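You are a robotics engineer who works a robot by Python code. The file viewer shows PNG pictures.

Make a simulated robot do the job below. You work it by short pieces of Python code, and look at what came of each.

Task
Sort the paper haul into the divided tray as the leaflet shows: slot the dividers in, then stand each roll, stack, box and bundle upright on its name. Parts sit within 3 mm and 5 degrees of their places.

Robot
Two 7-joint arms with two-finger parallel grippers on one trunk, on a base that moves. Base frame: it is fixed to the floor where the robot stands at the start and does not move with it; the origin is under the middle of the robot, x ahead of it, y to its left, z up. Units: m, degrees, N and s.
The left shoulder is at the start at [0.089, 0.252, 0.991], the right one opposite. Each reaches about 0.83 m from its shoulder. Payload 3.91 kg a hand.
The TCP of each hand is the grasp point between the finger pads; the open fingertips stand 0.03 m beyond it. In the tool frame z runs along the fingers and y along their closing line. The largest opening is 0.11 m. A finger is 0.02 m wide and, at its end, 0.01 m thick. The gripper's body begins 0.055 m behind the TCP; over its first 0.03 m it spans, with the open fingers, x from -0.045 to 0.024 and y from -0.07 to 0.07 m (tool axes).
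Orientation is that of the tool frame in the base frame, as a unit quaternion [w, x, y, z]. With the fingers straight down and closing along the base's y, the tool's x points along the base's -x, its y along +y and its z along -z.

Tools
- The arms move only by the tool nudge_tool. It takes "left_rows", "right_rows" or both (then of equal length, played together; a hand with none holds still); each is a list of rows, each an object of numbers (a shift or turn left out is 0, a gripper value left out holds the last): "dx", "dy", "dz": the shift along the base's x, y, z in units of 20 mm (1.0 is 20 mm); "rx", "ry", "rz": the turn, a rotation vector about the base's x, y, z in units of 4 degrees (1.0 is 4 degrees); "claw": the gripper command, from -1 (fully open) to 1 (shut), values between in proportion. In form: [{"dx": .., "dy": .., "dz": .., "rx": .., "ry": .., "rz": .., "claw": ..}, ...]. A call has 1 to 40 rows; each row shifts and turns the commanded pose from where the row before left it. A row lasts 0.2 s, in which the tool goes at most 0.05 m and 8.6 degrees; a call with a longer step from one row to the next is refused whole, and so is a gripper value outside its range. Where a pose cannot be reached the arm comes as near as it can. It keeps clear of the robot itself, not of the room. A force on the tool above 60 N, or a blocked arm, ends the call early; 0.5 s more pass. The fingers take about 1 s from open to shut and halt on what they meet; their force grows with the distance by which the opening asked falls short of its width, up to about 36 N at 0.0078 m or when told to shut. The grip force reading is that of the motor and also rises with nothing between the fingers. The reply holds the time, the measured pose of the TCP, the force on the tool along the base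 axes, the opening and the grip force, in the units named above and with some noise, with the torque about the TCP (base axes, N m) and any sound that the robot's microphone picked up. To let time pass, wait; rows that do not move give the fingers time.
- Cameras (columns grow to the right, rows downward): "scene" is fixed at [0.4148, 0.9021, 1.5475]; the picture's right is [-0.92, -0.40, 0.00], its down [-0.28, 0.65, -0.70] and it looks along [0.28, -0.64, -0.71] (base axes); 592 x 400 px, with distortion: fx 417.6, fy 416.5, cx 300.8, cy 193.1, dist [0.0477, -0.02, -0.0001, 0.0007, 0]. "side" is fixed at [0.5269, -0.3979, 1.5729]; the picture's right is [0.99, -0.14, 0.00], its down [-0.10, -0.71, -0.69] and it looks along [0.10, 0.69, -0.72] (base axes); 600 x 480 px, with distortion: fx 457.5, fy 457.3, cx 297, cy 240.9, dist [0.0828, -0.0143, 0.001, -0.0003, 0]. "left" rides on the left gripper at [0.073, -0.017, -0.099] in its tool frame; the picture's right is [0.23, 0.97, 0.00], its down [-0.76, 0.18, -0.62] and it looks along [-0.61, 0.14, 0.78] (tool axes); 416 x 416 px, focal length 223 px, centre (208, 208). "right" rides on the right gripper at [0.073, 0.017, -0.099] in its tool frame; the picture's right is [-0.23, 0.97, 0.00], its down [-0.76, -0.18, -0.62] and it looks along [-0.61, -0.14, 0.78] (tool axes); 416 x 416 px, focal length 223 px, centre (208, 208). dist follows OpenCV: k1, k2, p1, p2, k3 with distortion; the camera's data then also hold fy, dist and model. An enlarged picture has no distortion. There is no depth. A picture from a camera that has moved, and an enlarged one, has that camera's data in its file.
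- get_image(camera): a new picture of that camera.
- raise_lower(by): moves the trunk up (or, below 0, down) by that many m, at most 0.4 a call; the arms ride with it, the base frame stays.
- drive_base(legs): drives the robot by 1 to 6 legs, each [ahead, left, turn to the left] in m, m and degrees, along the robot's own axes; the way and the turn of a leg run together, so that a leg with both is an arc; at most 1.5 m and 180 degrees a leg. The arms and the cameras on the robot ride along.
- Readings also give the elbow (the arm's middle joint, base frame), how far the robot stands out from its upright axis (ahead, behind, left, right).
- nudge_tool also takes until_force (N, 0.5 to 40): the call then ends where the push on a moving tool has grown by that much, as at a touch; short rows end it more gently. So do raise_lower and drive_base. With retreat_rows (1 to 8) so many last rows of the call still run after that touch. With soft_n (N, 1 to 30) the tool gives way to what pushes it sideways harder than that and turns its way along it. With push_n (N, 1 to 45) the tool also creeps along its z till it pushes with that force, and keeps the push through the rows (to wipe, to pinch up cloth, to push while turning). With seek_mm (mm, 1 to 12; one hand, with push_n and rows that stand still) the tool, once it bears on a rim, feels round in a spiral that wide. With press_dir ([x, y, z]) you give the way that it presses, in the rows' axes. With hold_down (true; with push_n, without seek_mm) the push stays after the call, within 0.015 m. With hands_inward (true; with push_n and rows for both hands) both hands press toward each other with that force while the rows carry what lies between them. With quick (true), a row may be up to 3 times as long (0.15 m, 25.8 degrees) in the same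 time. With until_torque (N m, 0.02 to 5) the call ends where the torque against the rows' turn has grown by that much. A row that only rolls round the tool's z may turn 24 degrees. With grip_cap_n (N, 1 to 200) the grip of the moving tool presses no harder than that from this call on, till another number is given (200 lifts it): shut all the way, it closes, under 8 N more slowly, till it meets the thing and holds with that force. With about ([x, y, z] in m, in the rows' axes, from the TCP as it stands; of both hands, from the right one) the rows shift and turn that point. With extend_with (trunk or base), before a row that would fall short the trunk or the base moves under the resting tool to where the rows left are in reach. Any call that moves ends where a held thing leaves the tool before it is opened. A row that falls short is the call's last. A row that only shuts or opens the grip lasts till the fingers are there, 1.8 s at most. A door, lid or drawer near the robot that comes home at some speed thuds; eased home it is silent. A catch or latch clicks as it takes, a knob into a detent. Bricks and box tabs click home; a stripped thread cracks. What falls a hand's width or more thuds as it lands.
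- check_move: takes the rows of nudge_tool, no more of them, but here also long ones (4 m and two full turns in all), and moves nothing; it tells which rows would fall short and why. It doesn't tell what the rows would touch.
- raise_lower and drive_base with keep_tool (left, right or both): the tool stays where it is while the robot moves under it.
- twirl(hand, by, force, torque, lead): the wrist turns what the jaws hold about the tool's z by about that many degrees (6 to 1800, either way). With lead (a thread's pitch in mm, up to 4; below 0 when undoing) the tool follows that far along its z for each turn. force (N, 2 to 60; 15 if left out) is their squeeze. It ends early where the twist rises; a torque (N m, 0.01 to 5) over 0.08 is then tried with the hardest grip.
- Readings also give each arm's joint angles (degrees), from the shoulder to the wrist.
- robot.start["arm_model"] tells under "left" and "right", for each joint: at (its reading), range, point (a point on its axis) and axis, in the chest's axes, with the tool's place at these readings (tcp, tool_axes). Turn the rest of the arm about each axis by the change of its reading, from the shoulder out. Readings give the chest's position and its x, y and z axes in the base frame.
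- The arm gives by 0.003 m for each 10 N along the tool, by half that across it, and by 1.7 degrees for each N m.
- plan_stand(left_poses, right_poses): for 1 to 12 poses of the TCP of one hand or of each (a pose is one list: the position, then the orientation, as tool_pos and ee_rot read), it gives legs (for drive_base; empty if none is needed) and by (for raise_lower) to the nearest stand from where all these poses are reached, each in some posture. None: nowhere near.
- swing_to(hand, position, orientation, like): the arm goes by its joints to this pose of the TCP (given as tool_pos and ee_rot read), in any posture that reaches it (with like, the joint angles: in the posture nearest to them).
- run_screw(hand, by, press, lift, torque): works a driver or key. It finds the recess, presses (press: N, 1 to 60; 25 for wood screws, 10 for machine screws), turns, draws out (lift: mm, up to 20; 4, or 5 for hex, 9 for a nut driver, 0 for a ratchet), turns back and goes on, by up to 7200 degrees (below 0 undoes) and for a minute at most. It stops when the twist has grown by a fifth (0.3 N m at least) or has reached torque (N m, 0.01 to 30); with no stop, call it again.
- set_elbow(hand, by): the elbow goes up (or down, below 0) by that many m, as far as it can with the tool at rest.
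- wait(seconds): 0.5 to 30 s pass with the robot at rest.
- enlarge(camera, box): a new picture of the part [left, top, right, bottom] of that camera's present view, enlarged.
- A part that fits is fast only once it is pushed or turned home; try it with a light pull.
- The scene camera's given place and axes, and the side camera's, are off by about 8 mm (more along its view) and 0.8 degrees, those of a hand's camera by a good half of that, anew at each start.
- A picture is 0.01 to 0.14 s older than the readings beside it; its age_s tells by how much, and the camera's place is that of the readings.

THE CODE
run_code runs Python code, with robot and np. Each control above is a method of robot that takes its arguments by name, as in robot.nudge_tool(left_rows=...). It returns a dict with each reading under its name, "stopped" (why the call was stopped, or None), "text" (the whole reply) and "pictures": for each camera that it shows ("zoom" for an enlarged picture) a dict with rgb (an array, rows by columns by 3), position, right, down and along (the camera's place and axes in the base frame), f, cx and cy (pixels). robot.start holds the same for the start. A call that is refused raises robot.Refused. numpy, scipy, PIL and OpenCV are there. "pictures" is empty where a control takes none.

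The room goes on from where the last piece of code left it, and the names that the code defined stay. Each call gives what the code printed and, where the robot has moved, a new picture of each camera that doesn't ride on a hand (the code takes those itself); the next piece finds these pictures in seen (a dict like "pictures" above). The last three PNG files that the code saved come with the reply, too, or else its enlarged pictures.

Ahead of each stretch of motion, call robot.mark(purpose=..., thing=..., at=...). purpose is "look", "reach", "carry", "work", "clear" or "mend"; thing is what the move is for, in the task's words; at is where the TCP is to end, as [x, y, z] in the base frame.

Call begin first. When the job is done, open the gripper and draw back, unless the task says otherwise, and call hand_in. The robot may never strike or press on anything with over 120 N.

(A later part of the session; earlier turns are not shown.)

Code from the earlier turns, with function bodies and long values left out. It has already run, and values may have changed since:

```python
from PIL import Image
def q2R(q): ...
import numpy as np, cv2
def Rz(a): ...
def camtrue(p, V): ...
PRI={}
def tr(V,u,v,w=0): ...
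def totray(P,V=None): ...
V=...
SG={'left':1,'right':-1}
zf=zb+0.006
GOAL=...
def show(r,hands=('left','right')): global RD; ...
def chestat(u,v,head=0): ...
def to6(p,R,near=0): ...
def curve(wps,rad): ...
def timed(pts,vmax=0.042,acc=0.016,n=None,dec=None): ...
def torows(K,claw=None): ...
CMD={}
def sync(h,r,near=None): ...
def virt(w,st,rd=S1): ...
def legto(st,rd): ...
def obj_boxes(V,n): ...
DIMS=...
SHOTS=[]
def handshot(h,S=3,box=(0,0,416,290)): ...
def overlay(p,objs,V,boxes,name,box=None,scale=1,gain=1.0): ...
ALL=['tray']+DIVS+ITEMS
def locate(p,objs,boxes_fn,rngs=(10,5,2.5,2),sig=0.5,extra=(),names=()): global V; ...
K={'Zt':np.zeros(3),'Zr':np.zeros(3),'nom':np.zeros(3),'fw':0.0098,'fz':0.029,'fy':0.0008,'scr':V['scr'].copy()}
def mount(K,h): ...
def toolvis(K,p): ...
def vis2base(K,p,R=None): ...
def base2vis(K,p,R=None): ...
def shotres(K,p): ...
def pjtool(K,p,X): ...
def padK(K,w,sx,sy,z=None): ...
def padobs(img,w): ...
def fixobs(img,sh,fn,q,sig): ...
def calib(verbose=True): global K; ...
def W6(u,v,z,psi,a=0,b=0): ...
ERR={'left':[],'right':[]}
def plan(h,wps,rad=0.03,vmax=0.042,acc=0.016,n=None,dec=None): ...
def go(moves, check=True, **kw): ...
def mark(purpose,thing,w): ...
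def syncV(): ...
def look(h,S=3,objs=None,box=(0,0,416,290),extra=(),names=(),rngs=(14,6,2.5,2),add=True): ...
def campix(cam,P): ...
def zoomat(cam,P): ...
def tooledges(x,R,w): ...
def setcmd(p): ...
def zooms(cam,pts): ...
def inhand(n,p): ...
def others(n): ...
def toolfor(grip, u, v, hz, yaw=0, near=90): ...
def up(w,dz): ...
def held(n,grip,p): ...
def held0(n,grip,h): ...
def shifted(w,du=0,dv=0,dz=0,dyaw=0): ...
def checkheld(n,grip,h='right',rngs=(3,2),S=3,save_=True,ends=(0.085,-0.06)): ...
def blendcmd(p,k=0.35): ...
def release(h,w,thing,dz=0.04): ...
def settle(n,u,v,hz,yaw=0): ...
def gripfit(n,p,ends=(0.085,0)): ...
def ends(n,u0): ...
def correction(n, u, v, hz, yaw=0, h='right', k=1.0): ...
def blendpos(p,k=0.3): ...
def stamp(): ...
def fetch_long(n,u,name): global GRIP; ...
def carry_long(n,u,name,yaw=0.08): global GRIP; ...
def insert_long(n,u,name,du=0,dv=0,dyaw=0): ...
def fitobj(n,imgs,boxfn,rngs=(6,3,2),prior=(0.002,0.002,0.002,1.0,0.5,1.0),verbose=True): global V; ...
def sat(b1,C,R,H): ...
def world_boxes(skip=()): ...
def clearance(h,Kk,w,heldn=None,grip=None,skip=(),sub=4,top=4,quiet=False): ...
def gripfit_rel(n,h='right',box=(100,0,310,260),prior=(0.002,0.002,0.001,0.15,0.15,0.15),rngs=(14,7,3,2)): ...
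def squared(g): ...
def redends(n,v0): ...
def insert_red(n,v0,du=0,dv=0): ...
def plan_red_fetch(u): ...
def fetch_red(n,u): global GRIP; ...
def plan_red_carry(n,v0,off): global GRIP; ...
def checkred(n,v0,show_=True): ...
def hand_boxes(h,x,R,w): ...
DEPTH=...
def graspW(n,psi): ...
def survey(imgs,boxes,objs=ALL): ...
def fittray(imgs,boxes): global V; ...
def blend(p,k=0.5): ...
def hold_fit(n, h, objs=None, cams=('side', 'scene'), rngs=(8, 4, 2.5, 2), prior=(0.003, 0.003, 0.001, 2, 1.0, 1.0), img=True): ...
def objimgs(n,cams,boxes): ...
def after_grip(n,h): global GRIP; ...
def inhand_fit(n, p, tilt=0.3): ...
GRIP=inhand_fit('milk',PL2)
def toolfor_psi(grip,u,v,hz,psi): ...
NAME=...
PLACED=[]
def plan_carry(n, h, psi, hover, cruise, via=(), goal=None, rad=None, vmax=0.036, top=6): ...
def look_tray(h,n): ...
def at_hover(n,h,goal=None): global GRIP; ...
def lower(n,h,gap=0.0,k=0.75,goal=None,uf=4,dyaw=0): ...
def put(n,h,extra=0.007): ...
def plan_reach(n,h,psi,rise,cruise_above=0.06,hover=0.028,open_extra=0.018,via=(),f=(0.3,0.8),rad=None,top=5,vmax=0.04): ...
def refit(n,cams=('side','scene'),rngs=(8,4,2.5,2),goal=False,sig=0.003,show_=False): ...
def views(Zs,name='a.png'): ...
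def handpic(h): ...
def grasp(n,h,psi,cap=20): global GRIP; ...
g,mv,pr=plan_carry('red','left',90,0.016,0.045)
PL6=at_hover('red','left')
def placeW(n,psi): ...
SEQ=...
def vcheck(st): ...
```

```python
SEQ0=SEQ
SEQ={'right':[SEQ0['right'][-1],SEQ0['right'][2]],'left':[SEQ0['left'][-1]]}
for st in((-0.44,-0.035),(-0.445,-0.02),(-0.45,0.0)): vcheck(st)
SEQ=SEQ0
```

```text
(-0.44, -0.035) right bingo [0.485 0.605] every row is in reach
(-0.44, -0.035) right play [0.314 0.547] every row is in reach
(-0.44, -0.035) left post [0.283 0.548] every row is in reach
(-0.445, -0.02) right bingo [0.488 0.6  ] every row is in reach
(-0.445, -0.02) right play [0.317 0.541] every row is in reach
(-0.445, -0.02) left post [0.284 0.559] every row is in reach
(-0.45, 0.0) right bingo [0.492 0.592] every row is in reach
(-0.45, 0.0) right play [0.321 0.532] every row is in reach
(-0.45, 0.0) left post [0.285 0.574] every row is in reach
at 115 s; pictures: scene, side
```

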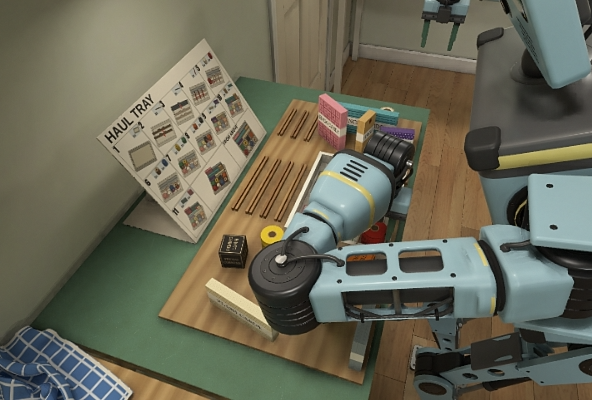

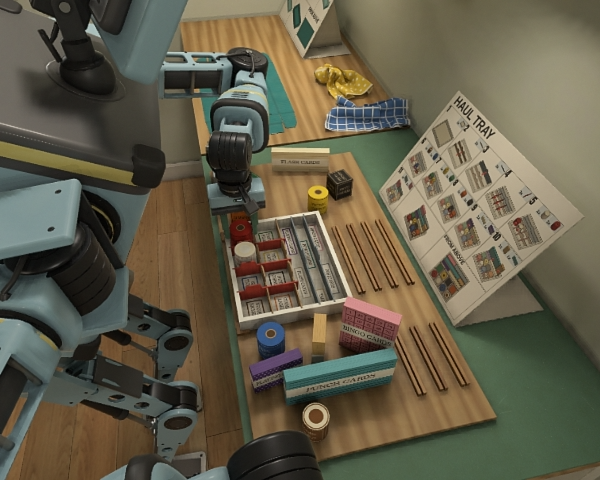

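```python
put('red','left',0.008)
gW=W6(0.19,0.275,0.965,0);mv=dict(wps=[up(CMD['left'],0.085),gW],rad=((0.055,0.08),),vmax=0.04,claw=(0.066,0.4,0.9))
pr=clearance('left',plan('left',mv['wps'],mv['rad'],0.04),lambda t:0.058+0.008*(t>0.4),top=5)
assert pr[12:].min()>0.015
mark('clear',NAME['red'],gW);r=go({'left':mv})
STB=(-0.45,-0.015);leg=legto(STB,RD);leg[2]=0.0;print(leg)
b0=np.array(RD['robot x, y, heading'])
robot.mark(purpose='reach',thing=NAME['nickel'],at=[float(x) for x in CMD['right'][:3]+Rz(4.9)@[leg[0],leg[1],0]])
r=robot.drive_base(legs=[leg]);show(r)
b1=np.array(r['robot x, y, heading']);print(b0,b1,totray([b1[0],b1[1],0]))
for h in CMD:
    Rr=Rz(b1[2]-b0[2]);CMD[h][:3]=np.r_[b1[:2],0]+Rr@(CMD[h][:3]-np.r_[b0[:2],0]);CMD[h][3]+=b1[2]-b0[2]
    print(h,'read-cmd',np.round((to6(np.array(r[h+'_tool_pos']),q2R(r[h+'_ee_rot']),CMD[h][3])-CMD[h])*[1000,1000,1000,1,1,1],2))
Z=refit('red',goal=True)[:1]+refit('milk',goal=True)[:1]+refit('nickel')[:1];views(Z)
```

```text
t 115.4 stopped None
left uvh [-77.7  94.2  31.4] ypr [90.08  0.01  0.16] F [0.0, 0.2, 1.0] T [-0.01, -0.03, -0.02] w 0.0577 g 0.1 q [ 105   22  -93  131 -103   92   19] el [-0.    0.4   0.21]
["left joints allow a turn about the tool's z of: [190.0, -160.0]"]
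17 rows; nearest: [(('tip', 'tray'), np.float64(3.1), 'row', np.float64(0.0)), (('tip', 'b1'), np.float64(3.1), 'row', np.float64(0.0)), (('tip', 'red'), np.float64(3.8), 'row', np.float64(1.5)), (('finger', 'red'), np.float64(10.1), 'row', np.float64(0.0)), (('tip', 'r3'), np.float64(20.1), 'row', np.float64(0.0))]
  min per row [3, 4, 13, 45, 60, 60, 65, 68, 68, 68, 68, 60, 60, 60, 60, 60, 60]
17 rows
t 119.3 stopped None
left uvh [190.8 275.9 119. ] ypr [ 0.18 -0.01 -0.23] F [0.7, -0.6, 0.3] T [-0.02, 0.03, -0.01] w 0.0657 g 0.1 q [ 113   38  -81   87  -94   96 -132] el [-0.04  0.48  0.28]
["left joints allow a turn about the tool's z of: [40.0, -300.0]"]
   read-cmd [0.7 1.  0.9] [ 0.22 -0.04 -0.25]
[-0.06874971873763963, -0.0631695655577661, 0.0]
t 120.9 stopped None
left uvh [121.3 214.4 118.4] ypr [0.18 0.   0.  ] F [-0.3, 0.1, -0.4] T [0.0, 0.01, -0.03] w 0.0657 g 0.2 q [ 113   38  -81   86  -93   96 -132] el [-0.1   0.42  0.28]
right uvh [-177.8 -593.6  153.5] ypr [89.92 -0.16  0.17] F [0.3, 0.7, -0.1] T [0.0, -0.04, 0.01] w 0.0619 g 0.1 q [ 122  112  -84  116   93 -100  -86] el [-0.48 -0.59  0.28]
[0.1965 0.2664 4.9   ] [0.1336 0.196  4.7   ] [-0.4499 -0.0166 -0.8462]
left read-cmd [-1.33  6.14  0.28  0.42 -0.03 -0.02]
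right read-cmd [ 2.7   3.02  0.12  0.11 -0.15  0.18]
red: ['side'] edges 34/36 med 0.25 p80 0.50 moved [0.6 0.1 0. ] OFF GOAL [0.6 0.1] yaw -4.8
milk: ['side', 'scene'] edges 60/61 med 0.19 p80 0.30 moved [ 0. -0. -0.] OFF GOAL [ 0.6 -0.3] yaw 15.0
nickel: ['side', 'scene'] edges 51/55 med 0.23 p80 0.77 moved [ 0. -0. -0.]
at 121 s; pictures: scene, side, a.png
```

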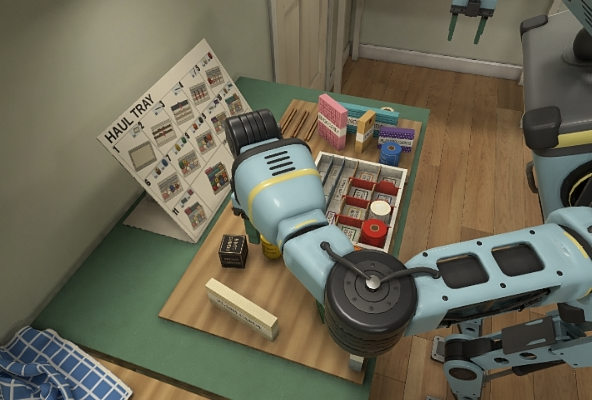

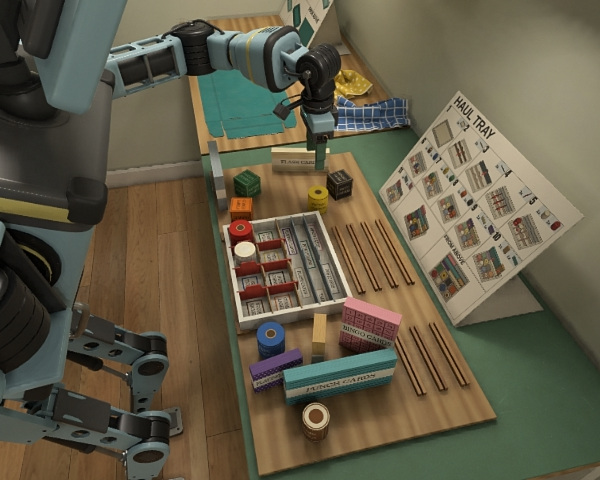

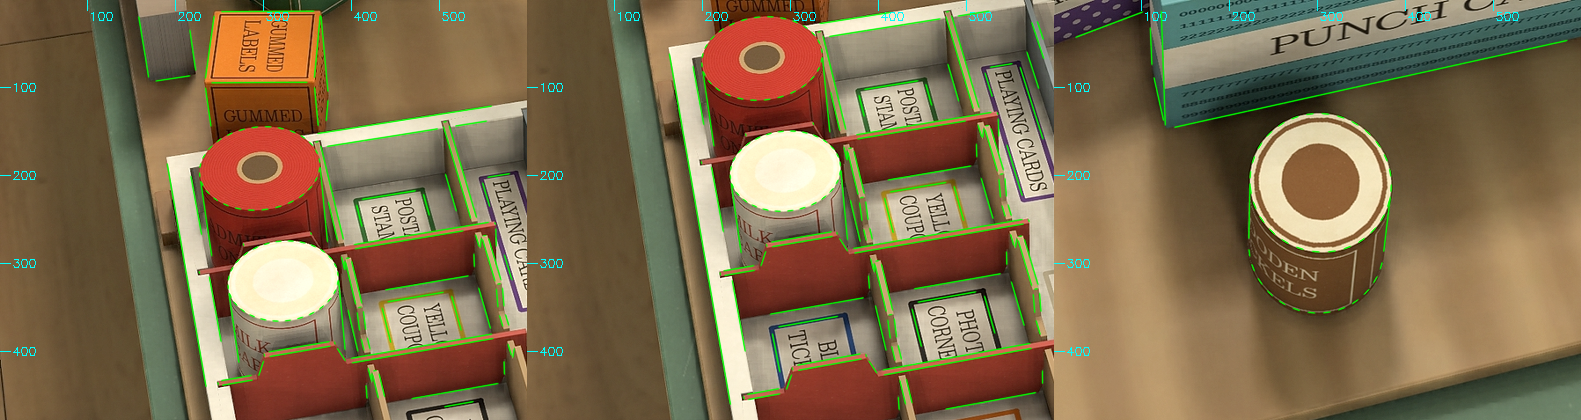

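```python
import inspect
sync('left',RD); sync('right',RD)
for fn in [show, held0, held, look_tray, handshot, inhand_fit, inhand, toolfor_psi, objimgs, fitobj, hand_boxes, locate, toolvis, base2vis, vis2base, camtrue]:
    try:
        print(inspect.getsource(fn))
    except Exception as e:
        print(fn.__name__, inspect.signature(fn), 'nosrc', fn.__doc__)
print(DEPTH, DIMS, SEQ, PLACED)
print({k:(np.round(v,4) if hasattr(v,'__len__') or isinstance(v,float) else v) for k,v in K.items()})
a=robot.get_image(camera='scene')['pictures']['scene']['rgb'];b=robot.get_image(camera='side')['pictures']['side']['rgb']
Image.fromarray(a).resize((1184,800),Image.LANCZOS).save('a.png');Image.fromarray(b).resize((1200,960),Image.LANCZOS).save('b.png')
```

```text
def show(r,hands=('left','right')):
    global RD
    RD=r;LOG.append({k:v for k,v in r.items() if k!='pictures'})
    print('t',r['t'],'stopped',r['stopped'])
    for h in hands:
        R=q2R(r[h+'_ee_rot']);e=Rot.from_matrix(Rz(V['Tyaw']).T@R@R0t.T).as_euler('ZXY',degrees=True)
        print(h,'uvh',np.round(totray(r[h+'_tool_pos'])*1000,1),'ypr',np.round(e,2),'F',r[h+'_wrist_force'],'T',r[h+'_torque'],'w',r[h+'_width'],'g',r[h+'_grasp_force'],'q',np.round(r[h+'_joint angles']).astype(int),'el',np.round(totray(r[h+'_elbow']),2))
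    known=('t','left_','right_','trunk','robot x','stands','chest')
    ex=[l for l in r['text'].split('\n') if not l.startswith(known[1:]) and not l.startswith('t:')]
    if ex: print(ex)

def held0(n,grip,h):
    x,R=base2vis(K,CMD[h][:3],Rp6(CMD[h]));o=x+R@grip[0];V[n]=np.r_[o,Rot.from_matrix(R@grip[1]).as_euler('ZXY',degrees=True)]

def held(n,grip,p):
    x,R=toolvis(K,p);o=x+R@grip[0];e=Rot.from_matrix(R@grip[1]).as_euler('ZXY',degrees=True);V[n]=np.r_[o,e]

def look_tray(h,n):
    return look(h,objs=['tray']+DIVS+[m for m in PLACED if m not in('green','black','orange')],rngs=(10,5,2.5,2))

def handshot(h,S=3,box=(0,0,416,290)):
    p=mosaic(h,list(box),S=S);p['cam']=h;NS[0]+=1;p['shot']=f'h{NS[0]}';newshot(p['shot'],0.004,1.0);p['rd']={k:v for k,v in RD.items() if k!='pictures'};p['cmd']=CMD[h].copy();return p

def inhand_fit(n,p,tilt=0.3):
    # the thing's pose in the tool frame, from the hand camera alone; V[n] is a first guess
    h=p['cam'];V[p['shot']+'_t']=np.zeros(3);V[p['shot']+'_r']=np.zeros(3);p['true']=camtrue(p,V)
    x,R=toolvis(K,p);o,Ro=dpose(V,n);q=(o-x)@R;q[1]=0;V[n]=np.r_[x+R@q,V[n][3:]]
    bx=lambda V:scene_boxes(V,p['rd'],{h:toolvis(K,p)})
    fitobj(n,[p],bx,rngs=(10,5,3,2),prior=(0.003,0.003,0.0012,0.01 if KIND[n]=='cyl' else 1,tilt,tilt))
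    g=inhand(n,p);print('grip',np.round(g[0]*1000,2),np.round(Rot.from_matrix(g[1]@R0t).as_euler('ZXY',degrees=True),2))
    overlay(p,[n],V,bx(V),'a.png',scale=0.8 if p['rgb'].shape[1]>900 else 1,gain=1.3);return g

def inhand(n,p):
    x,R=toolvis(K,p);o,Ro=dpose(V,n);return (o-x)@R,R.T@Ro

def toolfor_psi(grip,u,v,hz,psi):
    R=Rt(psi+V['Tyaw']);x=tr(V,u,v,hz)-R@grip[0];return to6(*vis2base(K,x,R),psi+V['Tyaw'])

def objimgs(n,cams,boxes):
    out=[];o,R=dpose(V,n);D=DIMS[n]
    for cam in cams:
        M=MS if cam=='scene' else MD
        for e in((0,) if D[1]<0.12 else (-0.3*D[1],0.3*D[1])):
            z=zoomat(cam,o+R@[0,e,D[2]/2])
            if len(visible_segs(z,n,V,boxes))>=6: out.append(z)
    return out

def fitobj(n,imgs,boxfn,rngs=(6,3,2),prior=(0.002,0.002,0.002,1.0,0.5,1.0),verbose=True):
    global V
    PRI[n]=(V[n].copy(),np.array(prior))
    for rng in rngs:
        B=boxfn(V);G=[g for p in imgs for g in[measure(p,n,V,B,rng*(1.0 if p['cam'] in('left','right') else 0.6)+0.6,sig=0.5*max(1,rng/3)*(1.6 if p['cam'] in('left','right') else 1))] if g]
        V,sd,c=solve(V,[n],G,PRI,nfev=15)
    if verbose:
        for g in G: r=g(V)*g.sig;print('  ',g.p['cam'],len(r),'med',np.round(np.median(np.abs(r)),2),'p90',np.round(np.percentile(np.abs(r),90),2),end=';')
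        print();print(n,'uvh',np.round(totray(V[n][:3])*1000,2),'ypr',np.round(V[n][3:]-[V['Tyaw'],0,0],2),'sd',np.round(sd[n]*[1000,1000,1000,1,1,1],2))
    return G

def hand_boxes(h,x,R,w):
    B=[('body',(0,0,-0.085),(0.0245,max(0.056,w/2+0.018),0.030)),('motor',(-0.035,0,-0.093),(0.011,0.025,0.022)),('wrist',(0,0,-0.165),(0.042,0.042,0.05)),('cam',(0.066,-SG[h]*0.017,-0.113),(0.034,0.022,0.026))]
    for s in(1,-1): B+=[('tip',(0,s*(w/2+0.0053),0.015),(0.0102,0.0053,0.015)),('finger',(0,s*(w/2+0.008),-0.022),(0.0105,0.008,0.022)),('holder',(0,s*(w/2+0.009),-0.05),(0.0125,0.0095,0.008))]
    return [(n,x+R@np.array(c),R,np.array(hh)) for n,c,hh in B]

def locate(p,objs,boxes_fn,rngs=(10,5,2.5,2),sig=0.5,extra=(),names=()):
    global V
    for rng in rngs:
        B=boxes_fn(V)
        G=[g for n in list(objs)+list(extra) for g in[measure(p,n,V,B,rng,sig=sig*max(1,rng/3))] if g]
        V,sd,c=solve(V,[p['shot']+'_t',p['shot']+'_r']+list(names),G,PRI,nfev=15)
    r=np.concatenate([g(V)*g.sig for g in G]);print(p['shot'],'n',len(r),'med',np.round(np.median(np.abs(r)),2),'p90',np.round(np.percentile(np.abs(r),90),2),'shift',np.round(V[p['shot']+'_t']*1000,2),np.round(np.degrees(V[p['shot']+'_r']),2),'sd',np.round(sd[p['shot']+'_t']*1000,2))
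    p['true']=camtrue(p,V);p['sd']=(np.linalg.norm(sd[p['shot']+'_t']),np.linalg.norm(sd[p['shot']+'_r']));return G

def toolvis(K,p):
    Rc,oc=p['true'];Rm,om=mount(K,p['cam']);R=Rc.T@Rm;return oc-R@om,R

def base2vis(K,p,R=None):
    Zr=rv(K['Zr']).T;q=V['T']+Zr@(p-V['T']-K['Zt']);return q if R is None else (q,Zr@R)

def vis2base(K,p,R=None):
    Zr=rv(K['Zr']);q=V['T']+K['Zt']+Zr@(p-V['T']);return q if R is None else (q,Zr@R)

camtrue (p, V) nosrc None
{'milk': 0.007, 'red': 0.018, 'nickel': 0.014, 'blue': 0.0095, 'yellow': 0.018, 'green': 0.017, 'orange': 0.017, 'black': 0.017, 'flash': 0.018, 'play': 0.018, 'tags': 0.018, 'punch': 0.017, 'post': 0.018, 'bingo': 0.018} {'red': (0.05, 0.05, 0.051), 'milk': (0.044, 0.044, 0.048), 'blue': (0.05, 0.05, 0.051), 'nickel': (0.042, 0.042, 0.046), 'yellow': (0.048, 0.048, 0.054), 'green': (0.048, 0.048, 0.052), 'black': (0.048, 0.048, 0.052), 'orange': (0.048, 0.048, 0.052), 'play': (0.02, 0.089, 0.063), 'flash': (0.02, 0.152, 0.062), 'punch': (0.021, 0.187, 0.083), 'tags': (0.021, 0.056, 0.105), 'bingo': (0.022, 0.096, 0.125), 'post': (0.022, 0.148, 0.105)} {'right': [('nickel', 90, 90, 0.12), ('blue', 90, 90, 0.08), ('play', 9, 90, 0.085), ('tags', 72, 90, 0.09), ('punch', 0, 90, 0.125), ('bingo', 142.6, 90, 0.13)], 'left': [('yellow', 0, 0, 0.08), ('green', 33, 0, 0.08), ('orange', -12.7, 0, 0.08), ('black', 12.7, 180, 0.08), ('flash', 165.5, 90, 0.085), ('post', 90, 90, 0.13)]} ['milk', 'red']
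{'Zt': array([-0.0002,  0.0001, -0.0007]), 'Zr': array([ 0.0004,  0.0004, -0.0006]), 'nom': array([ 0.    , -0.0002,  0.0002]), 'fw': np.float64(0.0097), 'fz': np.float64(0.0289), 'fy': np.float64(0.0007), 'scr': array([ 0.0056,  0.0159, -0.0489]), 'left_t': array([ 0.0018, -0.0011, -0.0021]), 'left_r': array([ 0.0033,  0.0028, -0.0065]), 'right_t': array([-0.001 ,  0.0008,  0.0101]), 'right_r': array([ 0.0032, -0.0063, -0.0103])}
at 121 s; pictures: a.png, b.png
```

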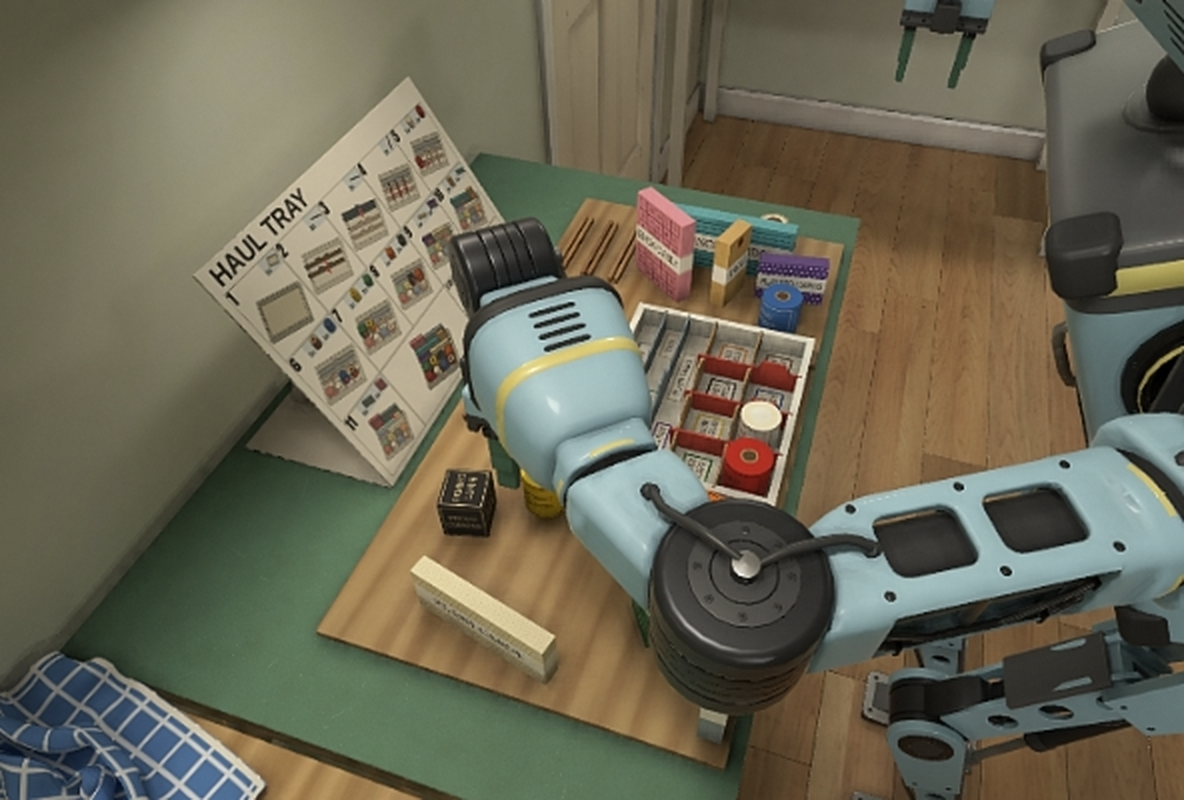

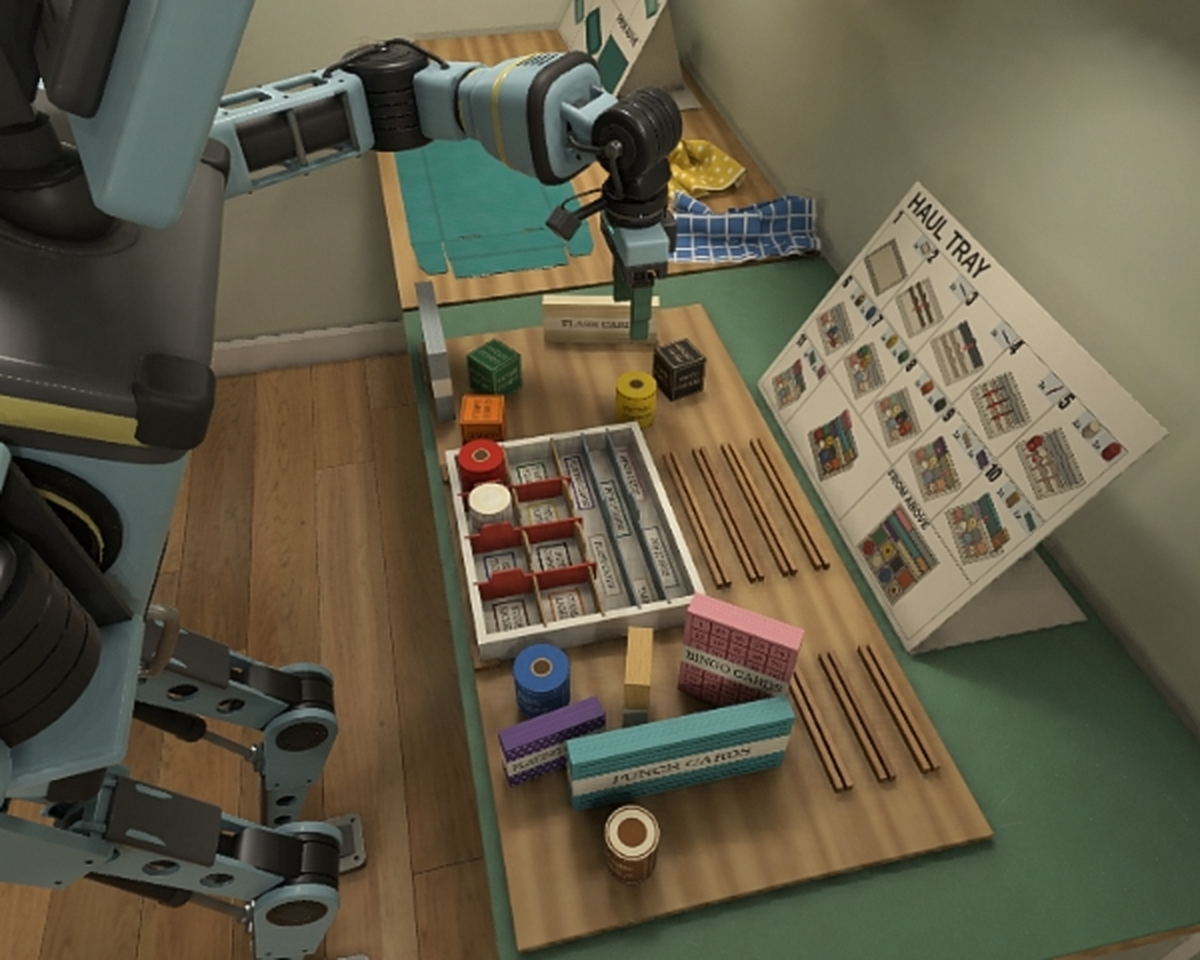

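```python
Z=refit('nickel')[:1]+refit('blue')[:1]+refit('play')[:1]
views(Z)
print(np.round(totray(CMD['right'][:3])*1000,1),CMD['right'][3:])
n,h='nickel','right'
g=graspW(n,90);print(np.round(totray(g[:3])*1000,1))
wps=[up(g,0.085),up(g,0.030)];rad=[(0.06,0.04)]
Kk=plan(h,wps,rad,vmax=0.04,dec=0.008)
pr=clearance(h,Kk,0.062,top=5)
clearance(h,timed(curve([up(g,0.03),g],0.01)),0.062,top=4)
for k in Kk: print(np.round(totray(k[:3])*1000,0),np.round(k[3:],1))
print(RD['text'])
```

```text
nickel: ['side', 'scene'] edges 51/55 med 0.22 p80 0.70 moved [-0. -0.  0.]
blue: ['side', 'scene'] edges 77/77 med 0.25 p80 0.68 moved [0. 0. 0.]
play: ['side', 'scene'] edges 60/65 med 0.42 p80 0.66 moved [-0.   0.1 -0.1]
[-177.8 -593.6  153.5] [94.7822 -0.1552  0.1687]
[ -20.3 -342.8   26.5]
12 rows; nearest: [(('tip', 'nickel'), np.float64(14.9), 'row', np.float64(12.0)), (('finger', 'punch'), np.float64(36.2), 'row', np.float64(11.0)), (('tip', 'punch'), np.float64(36.5), 'row', np.float64(11.0))]
  min per row [204, 192, 158, 124, 91, 85, 79, 61, 42, 33, 20, 15]
3 rows; nearest: [(('tip', 'nickel'), np.float64(9.9), 'row', np.float64(3.0)), (('finger', 'nickel'), np.float64(14.9), 'row', np.float64(3.0)), (('body', 'punch'), np.float64(33.3), 'row', np.float64(3.0)), (('holder', 'punch'), np.float64(34.2), 'row', np.float64(1.5))]
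  min per row [10, 10, 10]
[-178. -594.  154.] [94.8 -0.2  0.2]
[-173. -585.  152.] [94.8 -0.1  0.2]
[-159. -564.  149.] [94.8 -0.1  0.1]
[-139. -532.  143.] [94.8 -0.1  0.1]
[-118. -498.  138.] [94.8 -0.1  0.1]
[ -97. -465.  132.] [94.8 -0.1  0.1]
[ -76. -431.  126.] [94.8 -0.   0. ]
[ -55. -398.  121.] [94.8 -0.   0. ]
[ -36. -368.  112.] [94.8  0.  -0. ]
[ -24. -348.   95.] [94.8  0.  -0. ]
[ -20. -343.   75.] [94.8  0.  -0. ]
[ -20. -343.   62.] [94.8  0.  -0. ]
[ -20. -343.   57.] [94.8  0.  -0. ]
t: 120.9
left_tool_pos: [0.6832, 0.4746, 0.9646]
left_ee_rot: [0.0, -0.044, 0.999, 0.0]
left_wrist_force: [-0.3, 0.1, -0.4]
left_torque: [0.0, 0.01, -0.03]
left_width: 0.0657
left_grasp_force: 0.2
left_joint angles: [112.9, 38.4, -81.2, 86.5, -93.4, 96.2, -132.1]
left_elbow: [0.441, 0.6621, 1.1238]
right_tool_pos: [0.4536, -0.3558, 0.9997]
right_ee_rot: [0.0, 0.736, -0.677, 0.002]
right_wrist_force: [0.3, 0.7, -0.1]
right_torque: [0.0, -0.04, 0.01]
right_width: 0.0619
right_grasp_force: 0.1
right_joint angles: [121.6, 111.9, -83.7, 116.3, 93.1, -100.4, -85.5]
right_elbow: [0.1519, -0.3744, 1.1307]
trunk travel left (down, up): [-0.4, 0.114]
robot x, y, heading: [0.1336, 0.196, 4.7]
stands out: [0.622, 0.291, 0.508, 0.679]
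chest position: [0.1813, 0.2013, 1.1458]
chest axes: [[0.8897, 0.0752, -0.4503], [-0.0841, 0.9965, 0.0003], [0.4487, 0.0376, 0.8929]]
at 121 s; pictures: a.png
```

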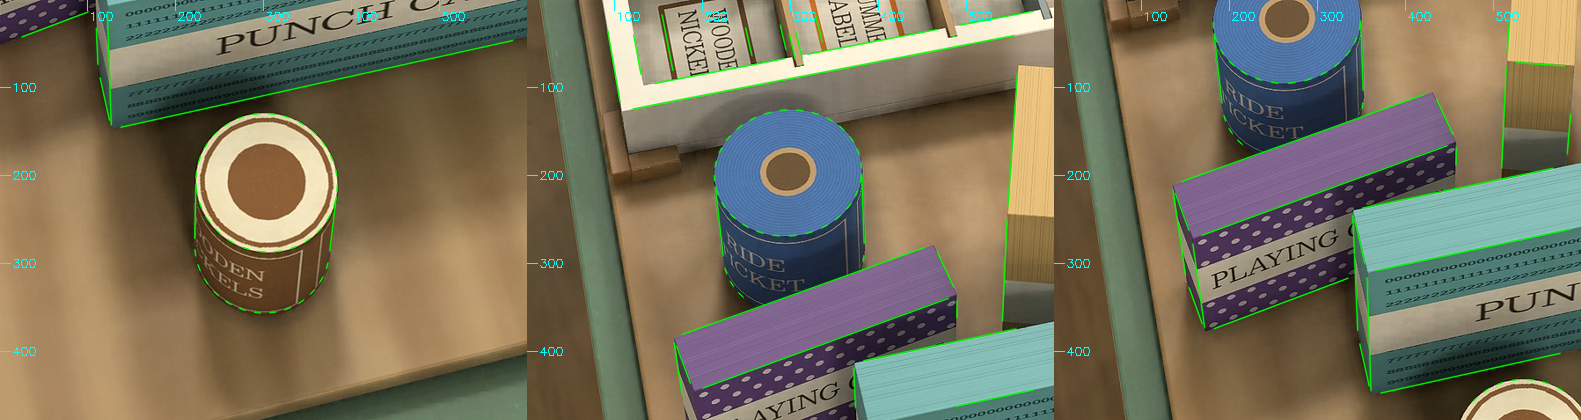

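```python
mark('reach',NAME[n],g)
r=go({h:dict(wps=wps,rad=rad,vmax=0.04,dec=0.008)})
views(refit(n)[:1]+[handpic(h)])
```

```text
12 rows
t 123.5 stopped None
right uvh [ -18.2 -341.5   58.7] ypr [89.92 -0.16  0.17] F [-0.3, -0.6, 0.4] T [-0.02, 0.03, -0.02] w 0.0619 g 0.2 q [112  68 -92 120  85 -86 -38] el [-0.23 -0.56  0.28]
["right joints allow a turn about the tool's z of: [210.0, -130.0]"]
   read-cmd [2.  1.5 2.2] [-0.04 -0.18  0.2 ]
nickel: ['side', 'scene'] edges 10/17 med 0.63 p80 1.25 moved [-0.8 -1.1 -0. ]
at 124 s; pictures: scene, side, a.png
```

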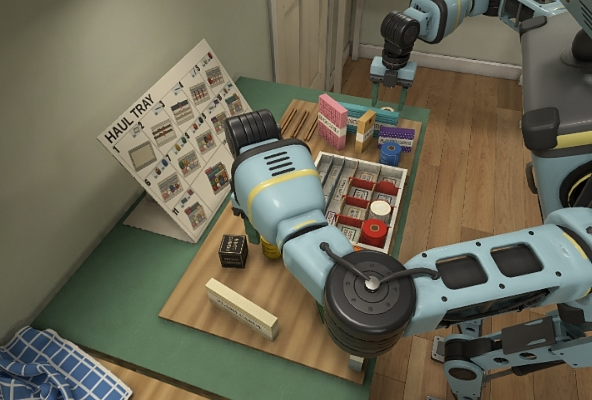

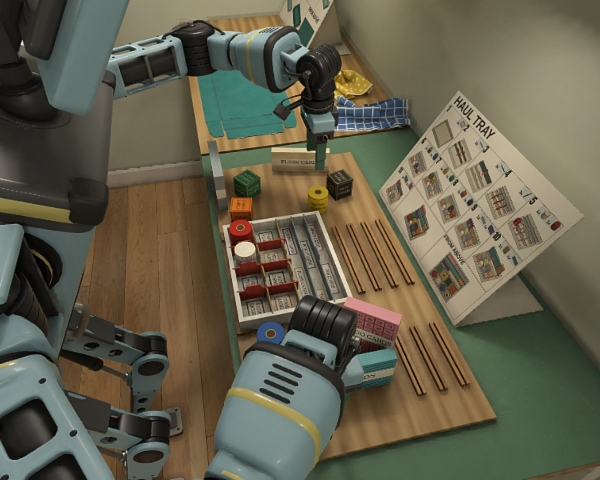

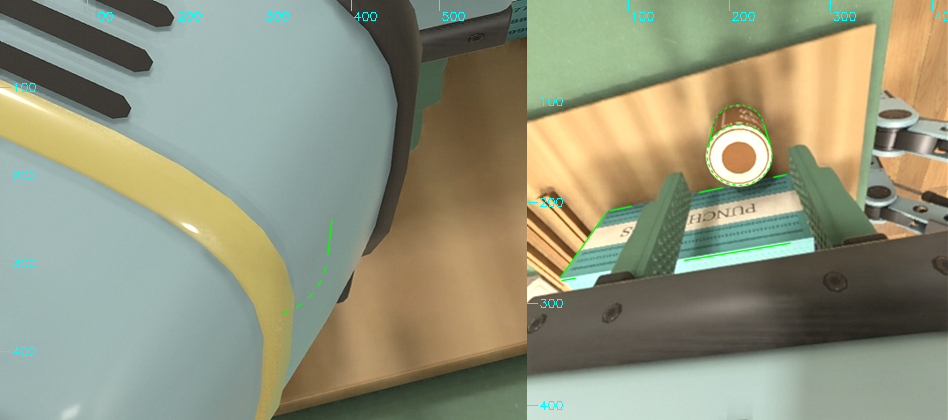

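```python
V[n]=PRI[n][0].copy()
p=look(h,objs=['nickel','punch'])
overlay(p,ALL,V,p['bx'](V),'a.png',scale=0.8)
x,R=vis2base(K,*toolvis(K,p));print('cam-cmd',np.round((to6(x,R,CMD[h][3])-CMD[h])*[1000,1000,1000,1,1,1],2))
print([np.round(e*[1000,1000,1000,1,1,1],1) for e in ERR['right'][-6:]])
```

```text
h42 n 49 med 0.48 p90 0.89 shift [3.04 4.17 2.01] [-1.49  1.15 -0.08] sd [0.22 0.19 0.17]
tool by camera: uvh [ -17.03 -339.45   57.2 ] ypr [89.91  1.2   1.54]
cam-cmd [ 2.58  3.74 -0.2  -0.09  1.2   1.54]
[array([ 0.1, -1.1, -1.7,  0.2, -0.1,  0.2]), array([-0. , -0.2, -1.5,  0. , -0.1,  0.1]), array([ 0. , -0.6,  0.4,  0. , -0.1,  0.1]), array([ 0.7, -2.1, -1.9,  0. , -0.1,  0.1]), array([ 1.2, -0.3,  1. ,  0.1,  0.3,  0.1]), array([ 2. ,  1.5,  2.2, -0. , -0.2,  0.2])]
at 124 s; pictures: a.png
```

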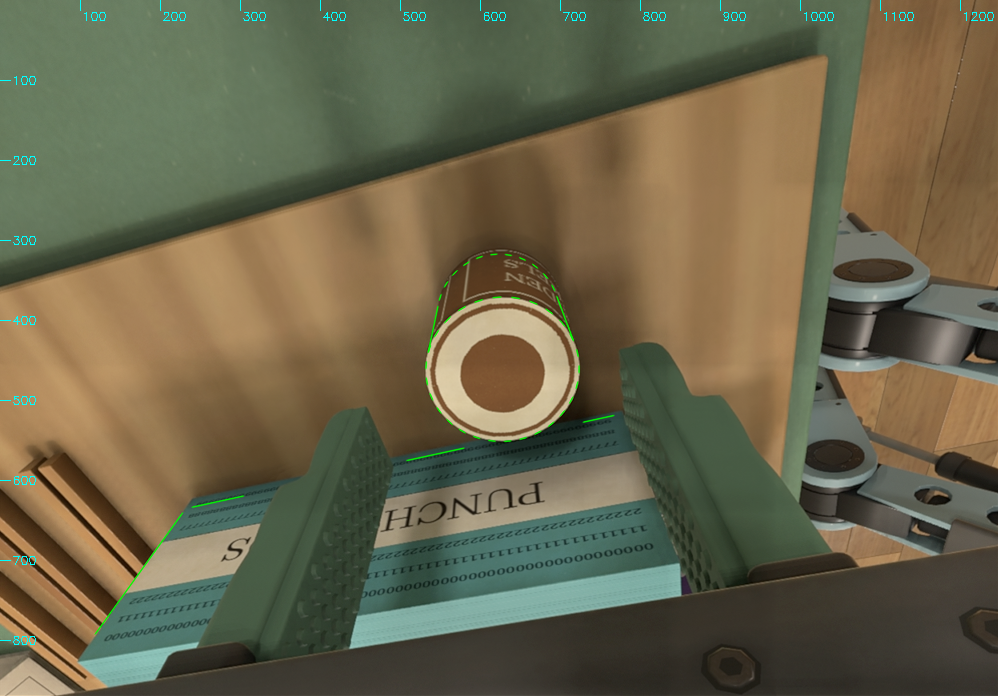

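```python
SHOTS.pop()
V[p['shot']+'_t']=np.zeros(3);V[p['shot']+'_r']=np.zeros(3)
PRI[p['shot']+'_r']=(np.zeros(3),np.ones(3)*np.radians(0.1))
G=locate(p,['nickel'],p['bx'],rngs=(6,3,2))
x,R=vis2base(K,*toolvis(K,p));d=to6(x,R,CMD[h][3])-CMD[h];print('cam-cmd',np.round(d*[1000,1000,1000,1,1,1],2))
e=ERR[h][-1]
CMD[h]=CMD[h]+np.r_[0.5*(e[:3]+d[:3]),0.5*e[3:]]
print(np.round(totray(CMD[h][:3])*1000,1))
p=grasp(n,h,90,cap=20)
```

```text
h42 n 44 med 0.12 p90 1.17 shift [ 0.57  0.77 -0.61] [ 0.07  0.09 -0.  ] sd [0.21 0.17 0.13]
cam-cmd [ 1.73  2.86 -0.86  0.01  0.01  0.08]
[ -18.3 -340.8   57.2]
6 rows
t 125.9 stopped None
right uvh [ -22.1 -343.6   25.2] ypr [89.92  0.15 -0.33] F [0.1, 0.2, 0.0] T [-0.02, 0.0, 0.01] w 0.0409 g 13.8 q [108  68 -93 119  82 -82 -39] el [-0.23 -0.56  0.26]
["right joints allow a turn about the tool's z of: [210.0, -130.0]"]
   read-cmd [-1.7 -0.9 -1.3] [-0.04  0.13 -0.3 ]
   right 38 med 0.21 p90 0.69;
nickel uvh [ -21.29 -342.57  -31.5 ] ypr [-4.86  0.09 -0.08] sd [0.08 0.09 0.14 0.01 0.1  0.12]
grip [-0.06 -0.3  58.25] [95.01  0.39 -0.25]
at 126 s; pictures: scene, side, a.png
```

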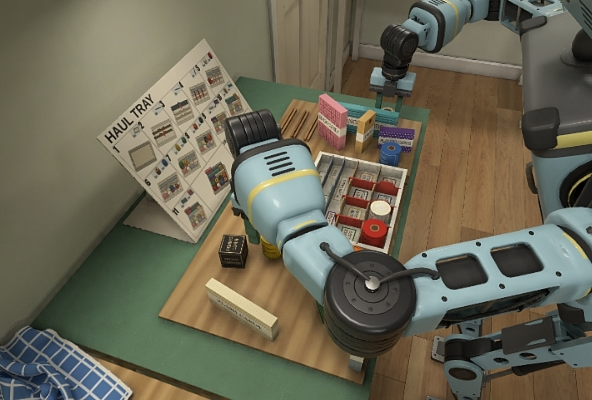

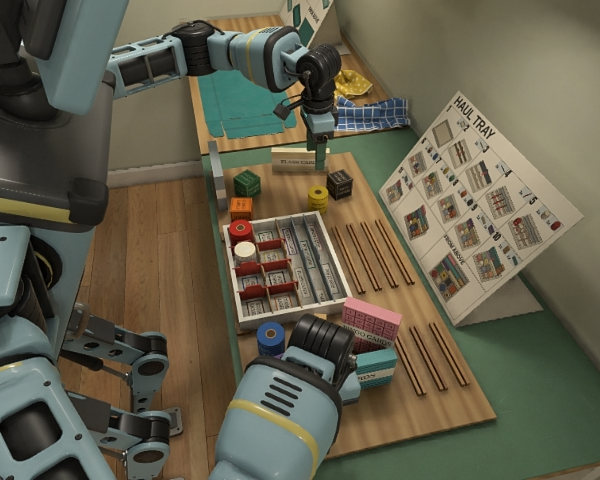

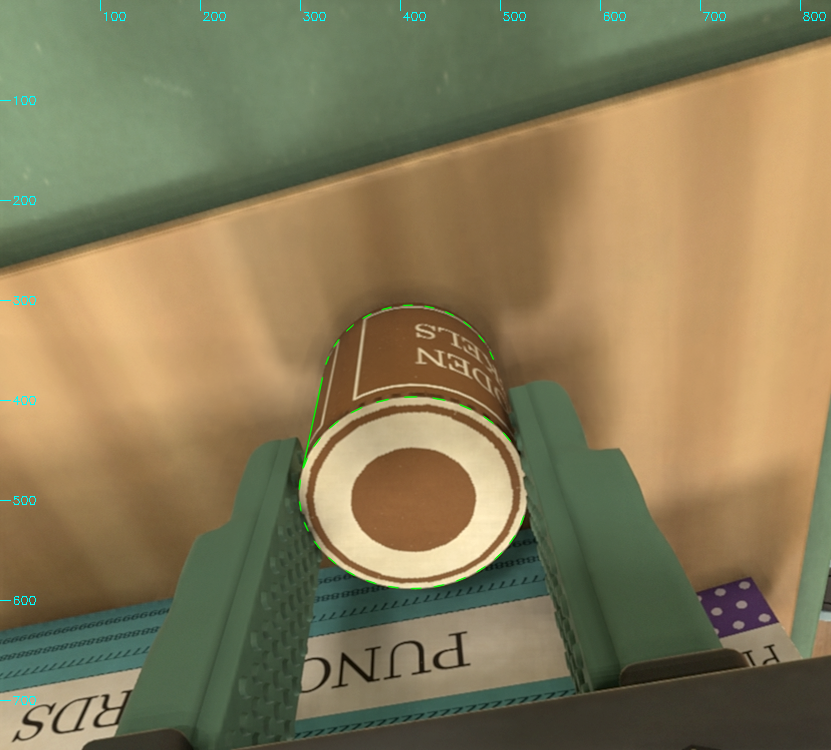

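```python
CMD[h]=CMD[h]+0.4*ERR[h][-1]
GRIP=(GRIP[0]+[0,0,0.001],GRIP[1])
g,mv,pr=plan_carry(n,h,90,0.016,0.070,rad=[(0.012,0.03),(0.04,0.025)])
for k in plan(h,mv['wps'],mv['rad'],mv['vmax'],dec=0.007): print(np.round(totray(k[:3])*1000,0),end=' ')
```

```text
15 rows; nearest: [(('nickel', 'r1'), np.float64(9.1), 'row', np.float64(15.0)), (('nickel', 'tags'), np.float64(15.8), 'row', np.float64(6.5)), (('nickel', 'tray'), np.float64(15.8), 'row', np.float64(15.0)), (('nickel', 'b1'), np.float64(16.2), 'row', np.float64(15.0)), (('nickel', 'punch'), np.float64(18.1), 'row', np.float64(4.2)), (('tip', 'tags'), np.float64(28.3), 'row', np.float64(8.0))]
  min per row [26, 26, 26, 20, 18, 19, 16, 21, 28, 43, 49, 36, 19, 9, 9]
[ -21. -343.   26.] [ -21. -343.   35.] [ -21. -343.   59.] [ -21. -343.   93.] [ -22. -338.  125.] [ -30. -304.  129.] [ -37. -271.  129.] [ -45. -237.  129.] [ -52. -204.  129.] [ -60. -170.  129.] [ -68. -137.  129.] [ -74. -108.  124.] [-77. -94. 107.] [-77. -94.  90.] [-77. -94.  79.] [-77. -94.  75.]
at 126 s; pictures: none, as the robot has not moved
```

```python
mark('carry',NAME[n],placeW(n,90))
r=go({h:mv})
p=at_hover(n,h)
```

```text
16 rows
t 129.2 stopped None
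right uvh [-77.2 -96.2  73. ] ypr [90.08  0.08 -0.08] F [-0.3, 0.5, -1.1] T [-0.01, 0.03, 0.02] w 0.0405 g 17.6 q [114  29 -92 124  86 -88   5] el [-0.08 -0.4   0.27]
["right joints allow a turn about the tool's z of: [170.0, -170.0]"]
   read-cmd [ 0.  -1.9 -1.5] [ 0.12  0.05 -0.06]
h44 n 148 med 0.24 p90 0.55 shift [0.14 0.22 0.16] [-0.01  0.02  0.06] sd [0.1  0.13 0.12]
tool by camera: uvh [-77.44 -94.51  74.17] ypr [90.04  0.18 -0.08]
by grip [-0.83  0.03 14.91] [-4.97 -0.33 -0.06]
   right 37 med 0.43 p90 1.43;   scene 37 med 0.61 p90 1.26;
nickel uvh [-77.48 -94.6   15.89] ypr [-4.97 -0.65  0.1 ] sd [0.07 0.07 0.05 0.01 0.09 0.1 ]
off goal [-0.98 -0.2  15.89] grip [ 0.16 -0.14 58.28]
at 129 s; pictures: scene, side, a.png
```

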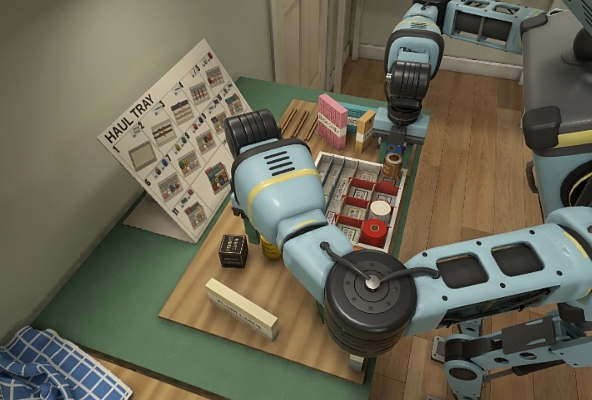

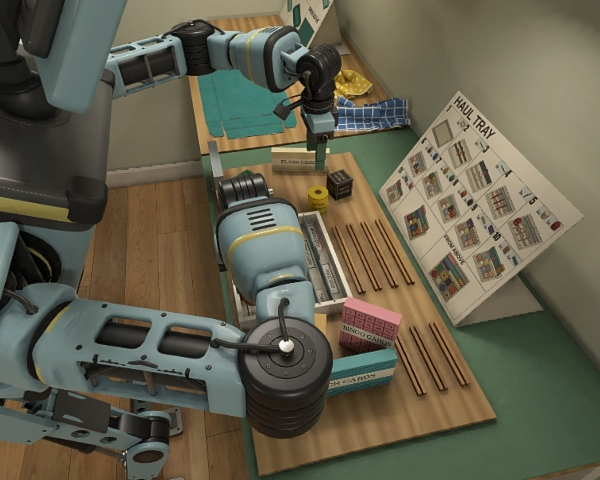

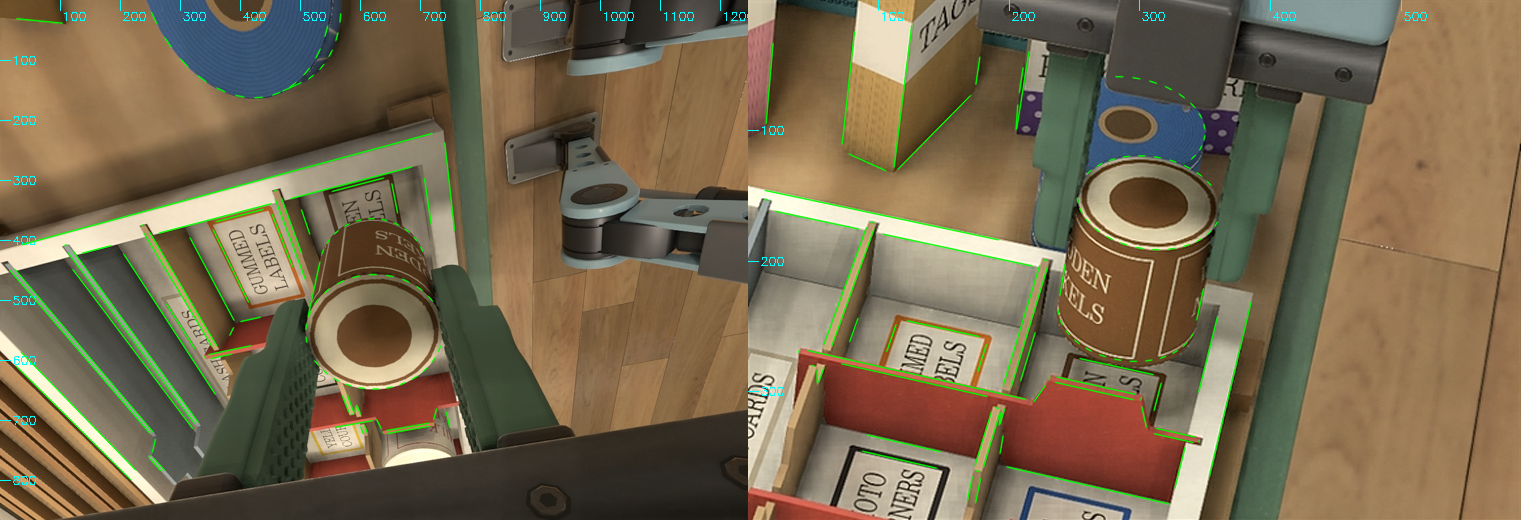

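```python
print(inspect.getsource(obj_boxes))
DIMS['nickel']=(0.042,0.042,0.048)
GRIP=(GRIP[0]+[0,0,0.002],GRIP[1])
p=at_hover(n,h)
```

```text
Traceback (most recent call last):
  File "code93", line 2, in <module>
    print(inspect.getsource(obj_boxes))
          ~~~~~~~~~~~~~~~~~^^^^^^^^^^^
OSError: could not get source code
at 129 s; pictures: none, as the robot has not moved
```

```python
DIMS['nickel']=(0.042,0.042,0.048)
GRIP=(GRIP[0]+[0,0,0.002],GRIP[1])
p=at_hover(n,h)
```

```text
h45 n 148 med 0.25 p90 0.54 shift [0.14 0.22 0.16] [-0.01  0.02  0.06] sd [0.1  0.13 0.12]
tool by camera: uvh [-77.44 -94.51  74.17] ypr [90.04  0.18 -0.08]
by grip [-0.99 -0.19 13.89] [-4.96 -0.64  0.1 ]
   right 34 med 0.32 p90 0.75;   scene 35 med 0.81 p90 1.39;
nickel uvh [-77.74 -93.4   13.42] ypr [-4.96  0.5   0.58] sd [0.08 0.07 0.05 0.01 0.09 0.11]
off goal [-1.24  1.   13.42] grip [-1.03  0.11 60.75]
at 129 s; pictures: a.png
```

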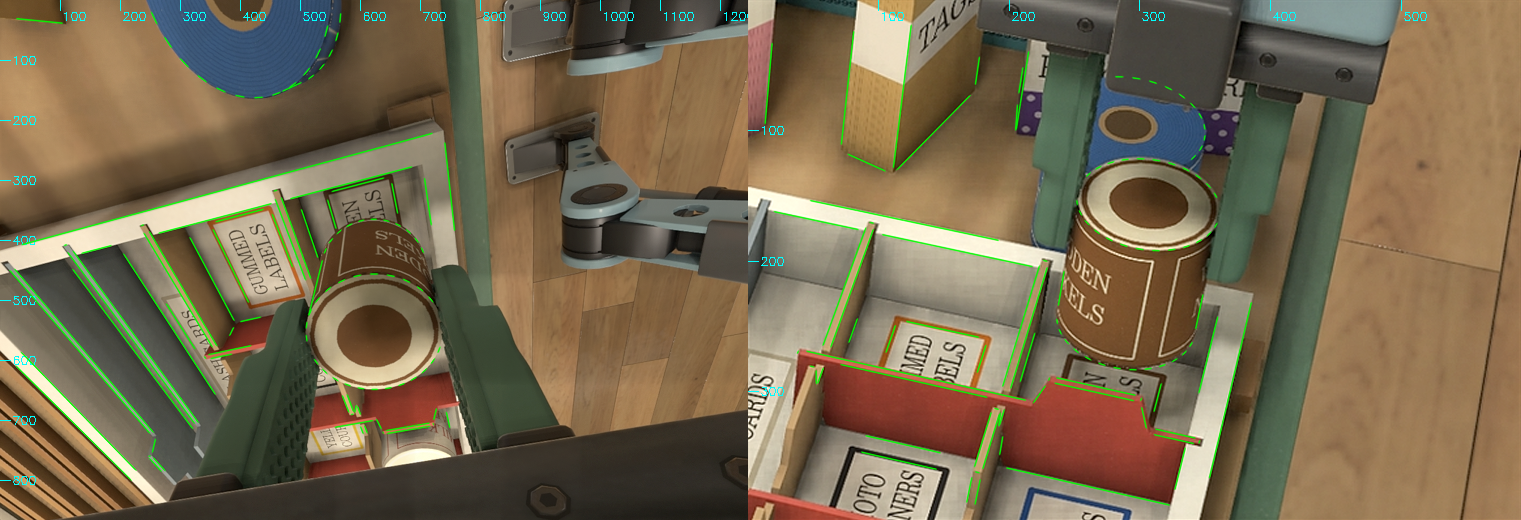

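```python
V[n][:3]=tr(V,-0.0776,-0.0941,0.0142)
r=lower(n,h,gap=-0.0003,k=0.6)
p=at_hover(n,h)
```

```text
11 rows
t 131.8 stopped None
right uvh [-76.7 -96.9  32.1] ypr [90.08  0.08 -0.08] F [0.3, -0.1, 1.9] T [0.01, -0.01, -0.02] w 0.0405 g 17.8 q [111  29 -97 123  81 -85   5] el [-0.08 -0.4   0.26]
["right joints allow a turn about the tool's z of: [170.0, -170.0]"]
   read-cmd [-0.1 -2.5  0.1] [ 0.12  0.05 -0.06]
h46 n 88 med 0.23 p90 0.6 shift [-0.68  0.47  0.44] [-0.18  0.02 -0.01] sd [0.09 0.1  0.11]
tool by camera: uvh [-76.3  -96.02  32.93] ypr [89.98  0.13 -0.04]
by grip [ -0.04  -0.55 -27.82] [-5.03  0.46  0.52]
   right 32 med 0.62 p90 1.0;   scene 24 med 0.29 p90 1.03;
nickel uvh [-76.81 -94.29 -27.93] ypr [-5.03  1.11  0.93] sd [0.09 0.1  0.05 0.01 0.12 0.12]
off goal [ -0.31   0.11 -27.93] grip [-1.69  0.37 60.86]
at 132 s; pictures: scene, side, a.png
```

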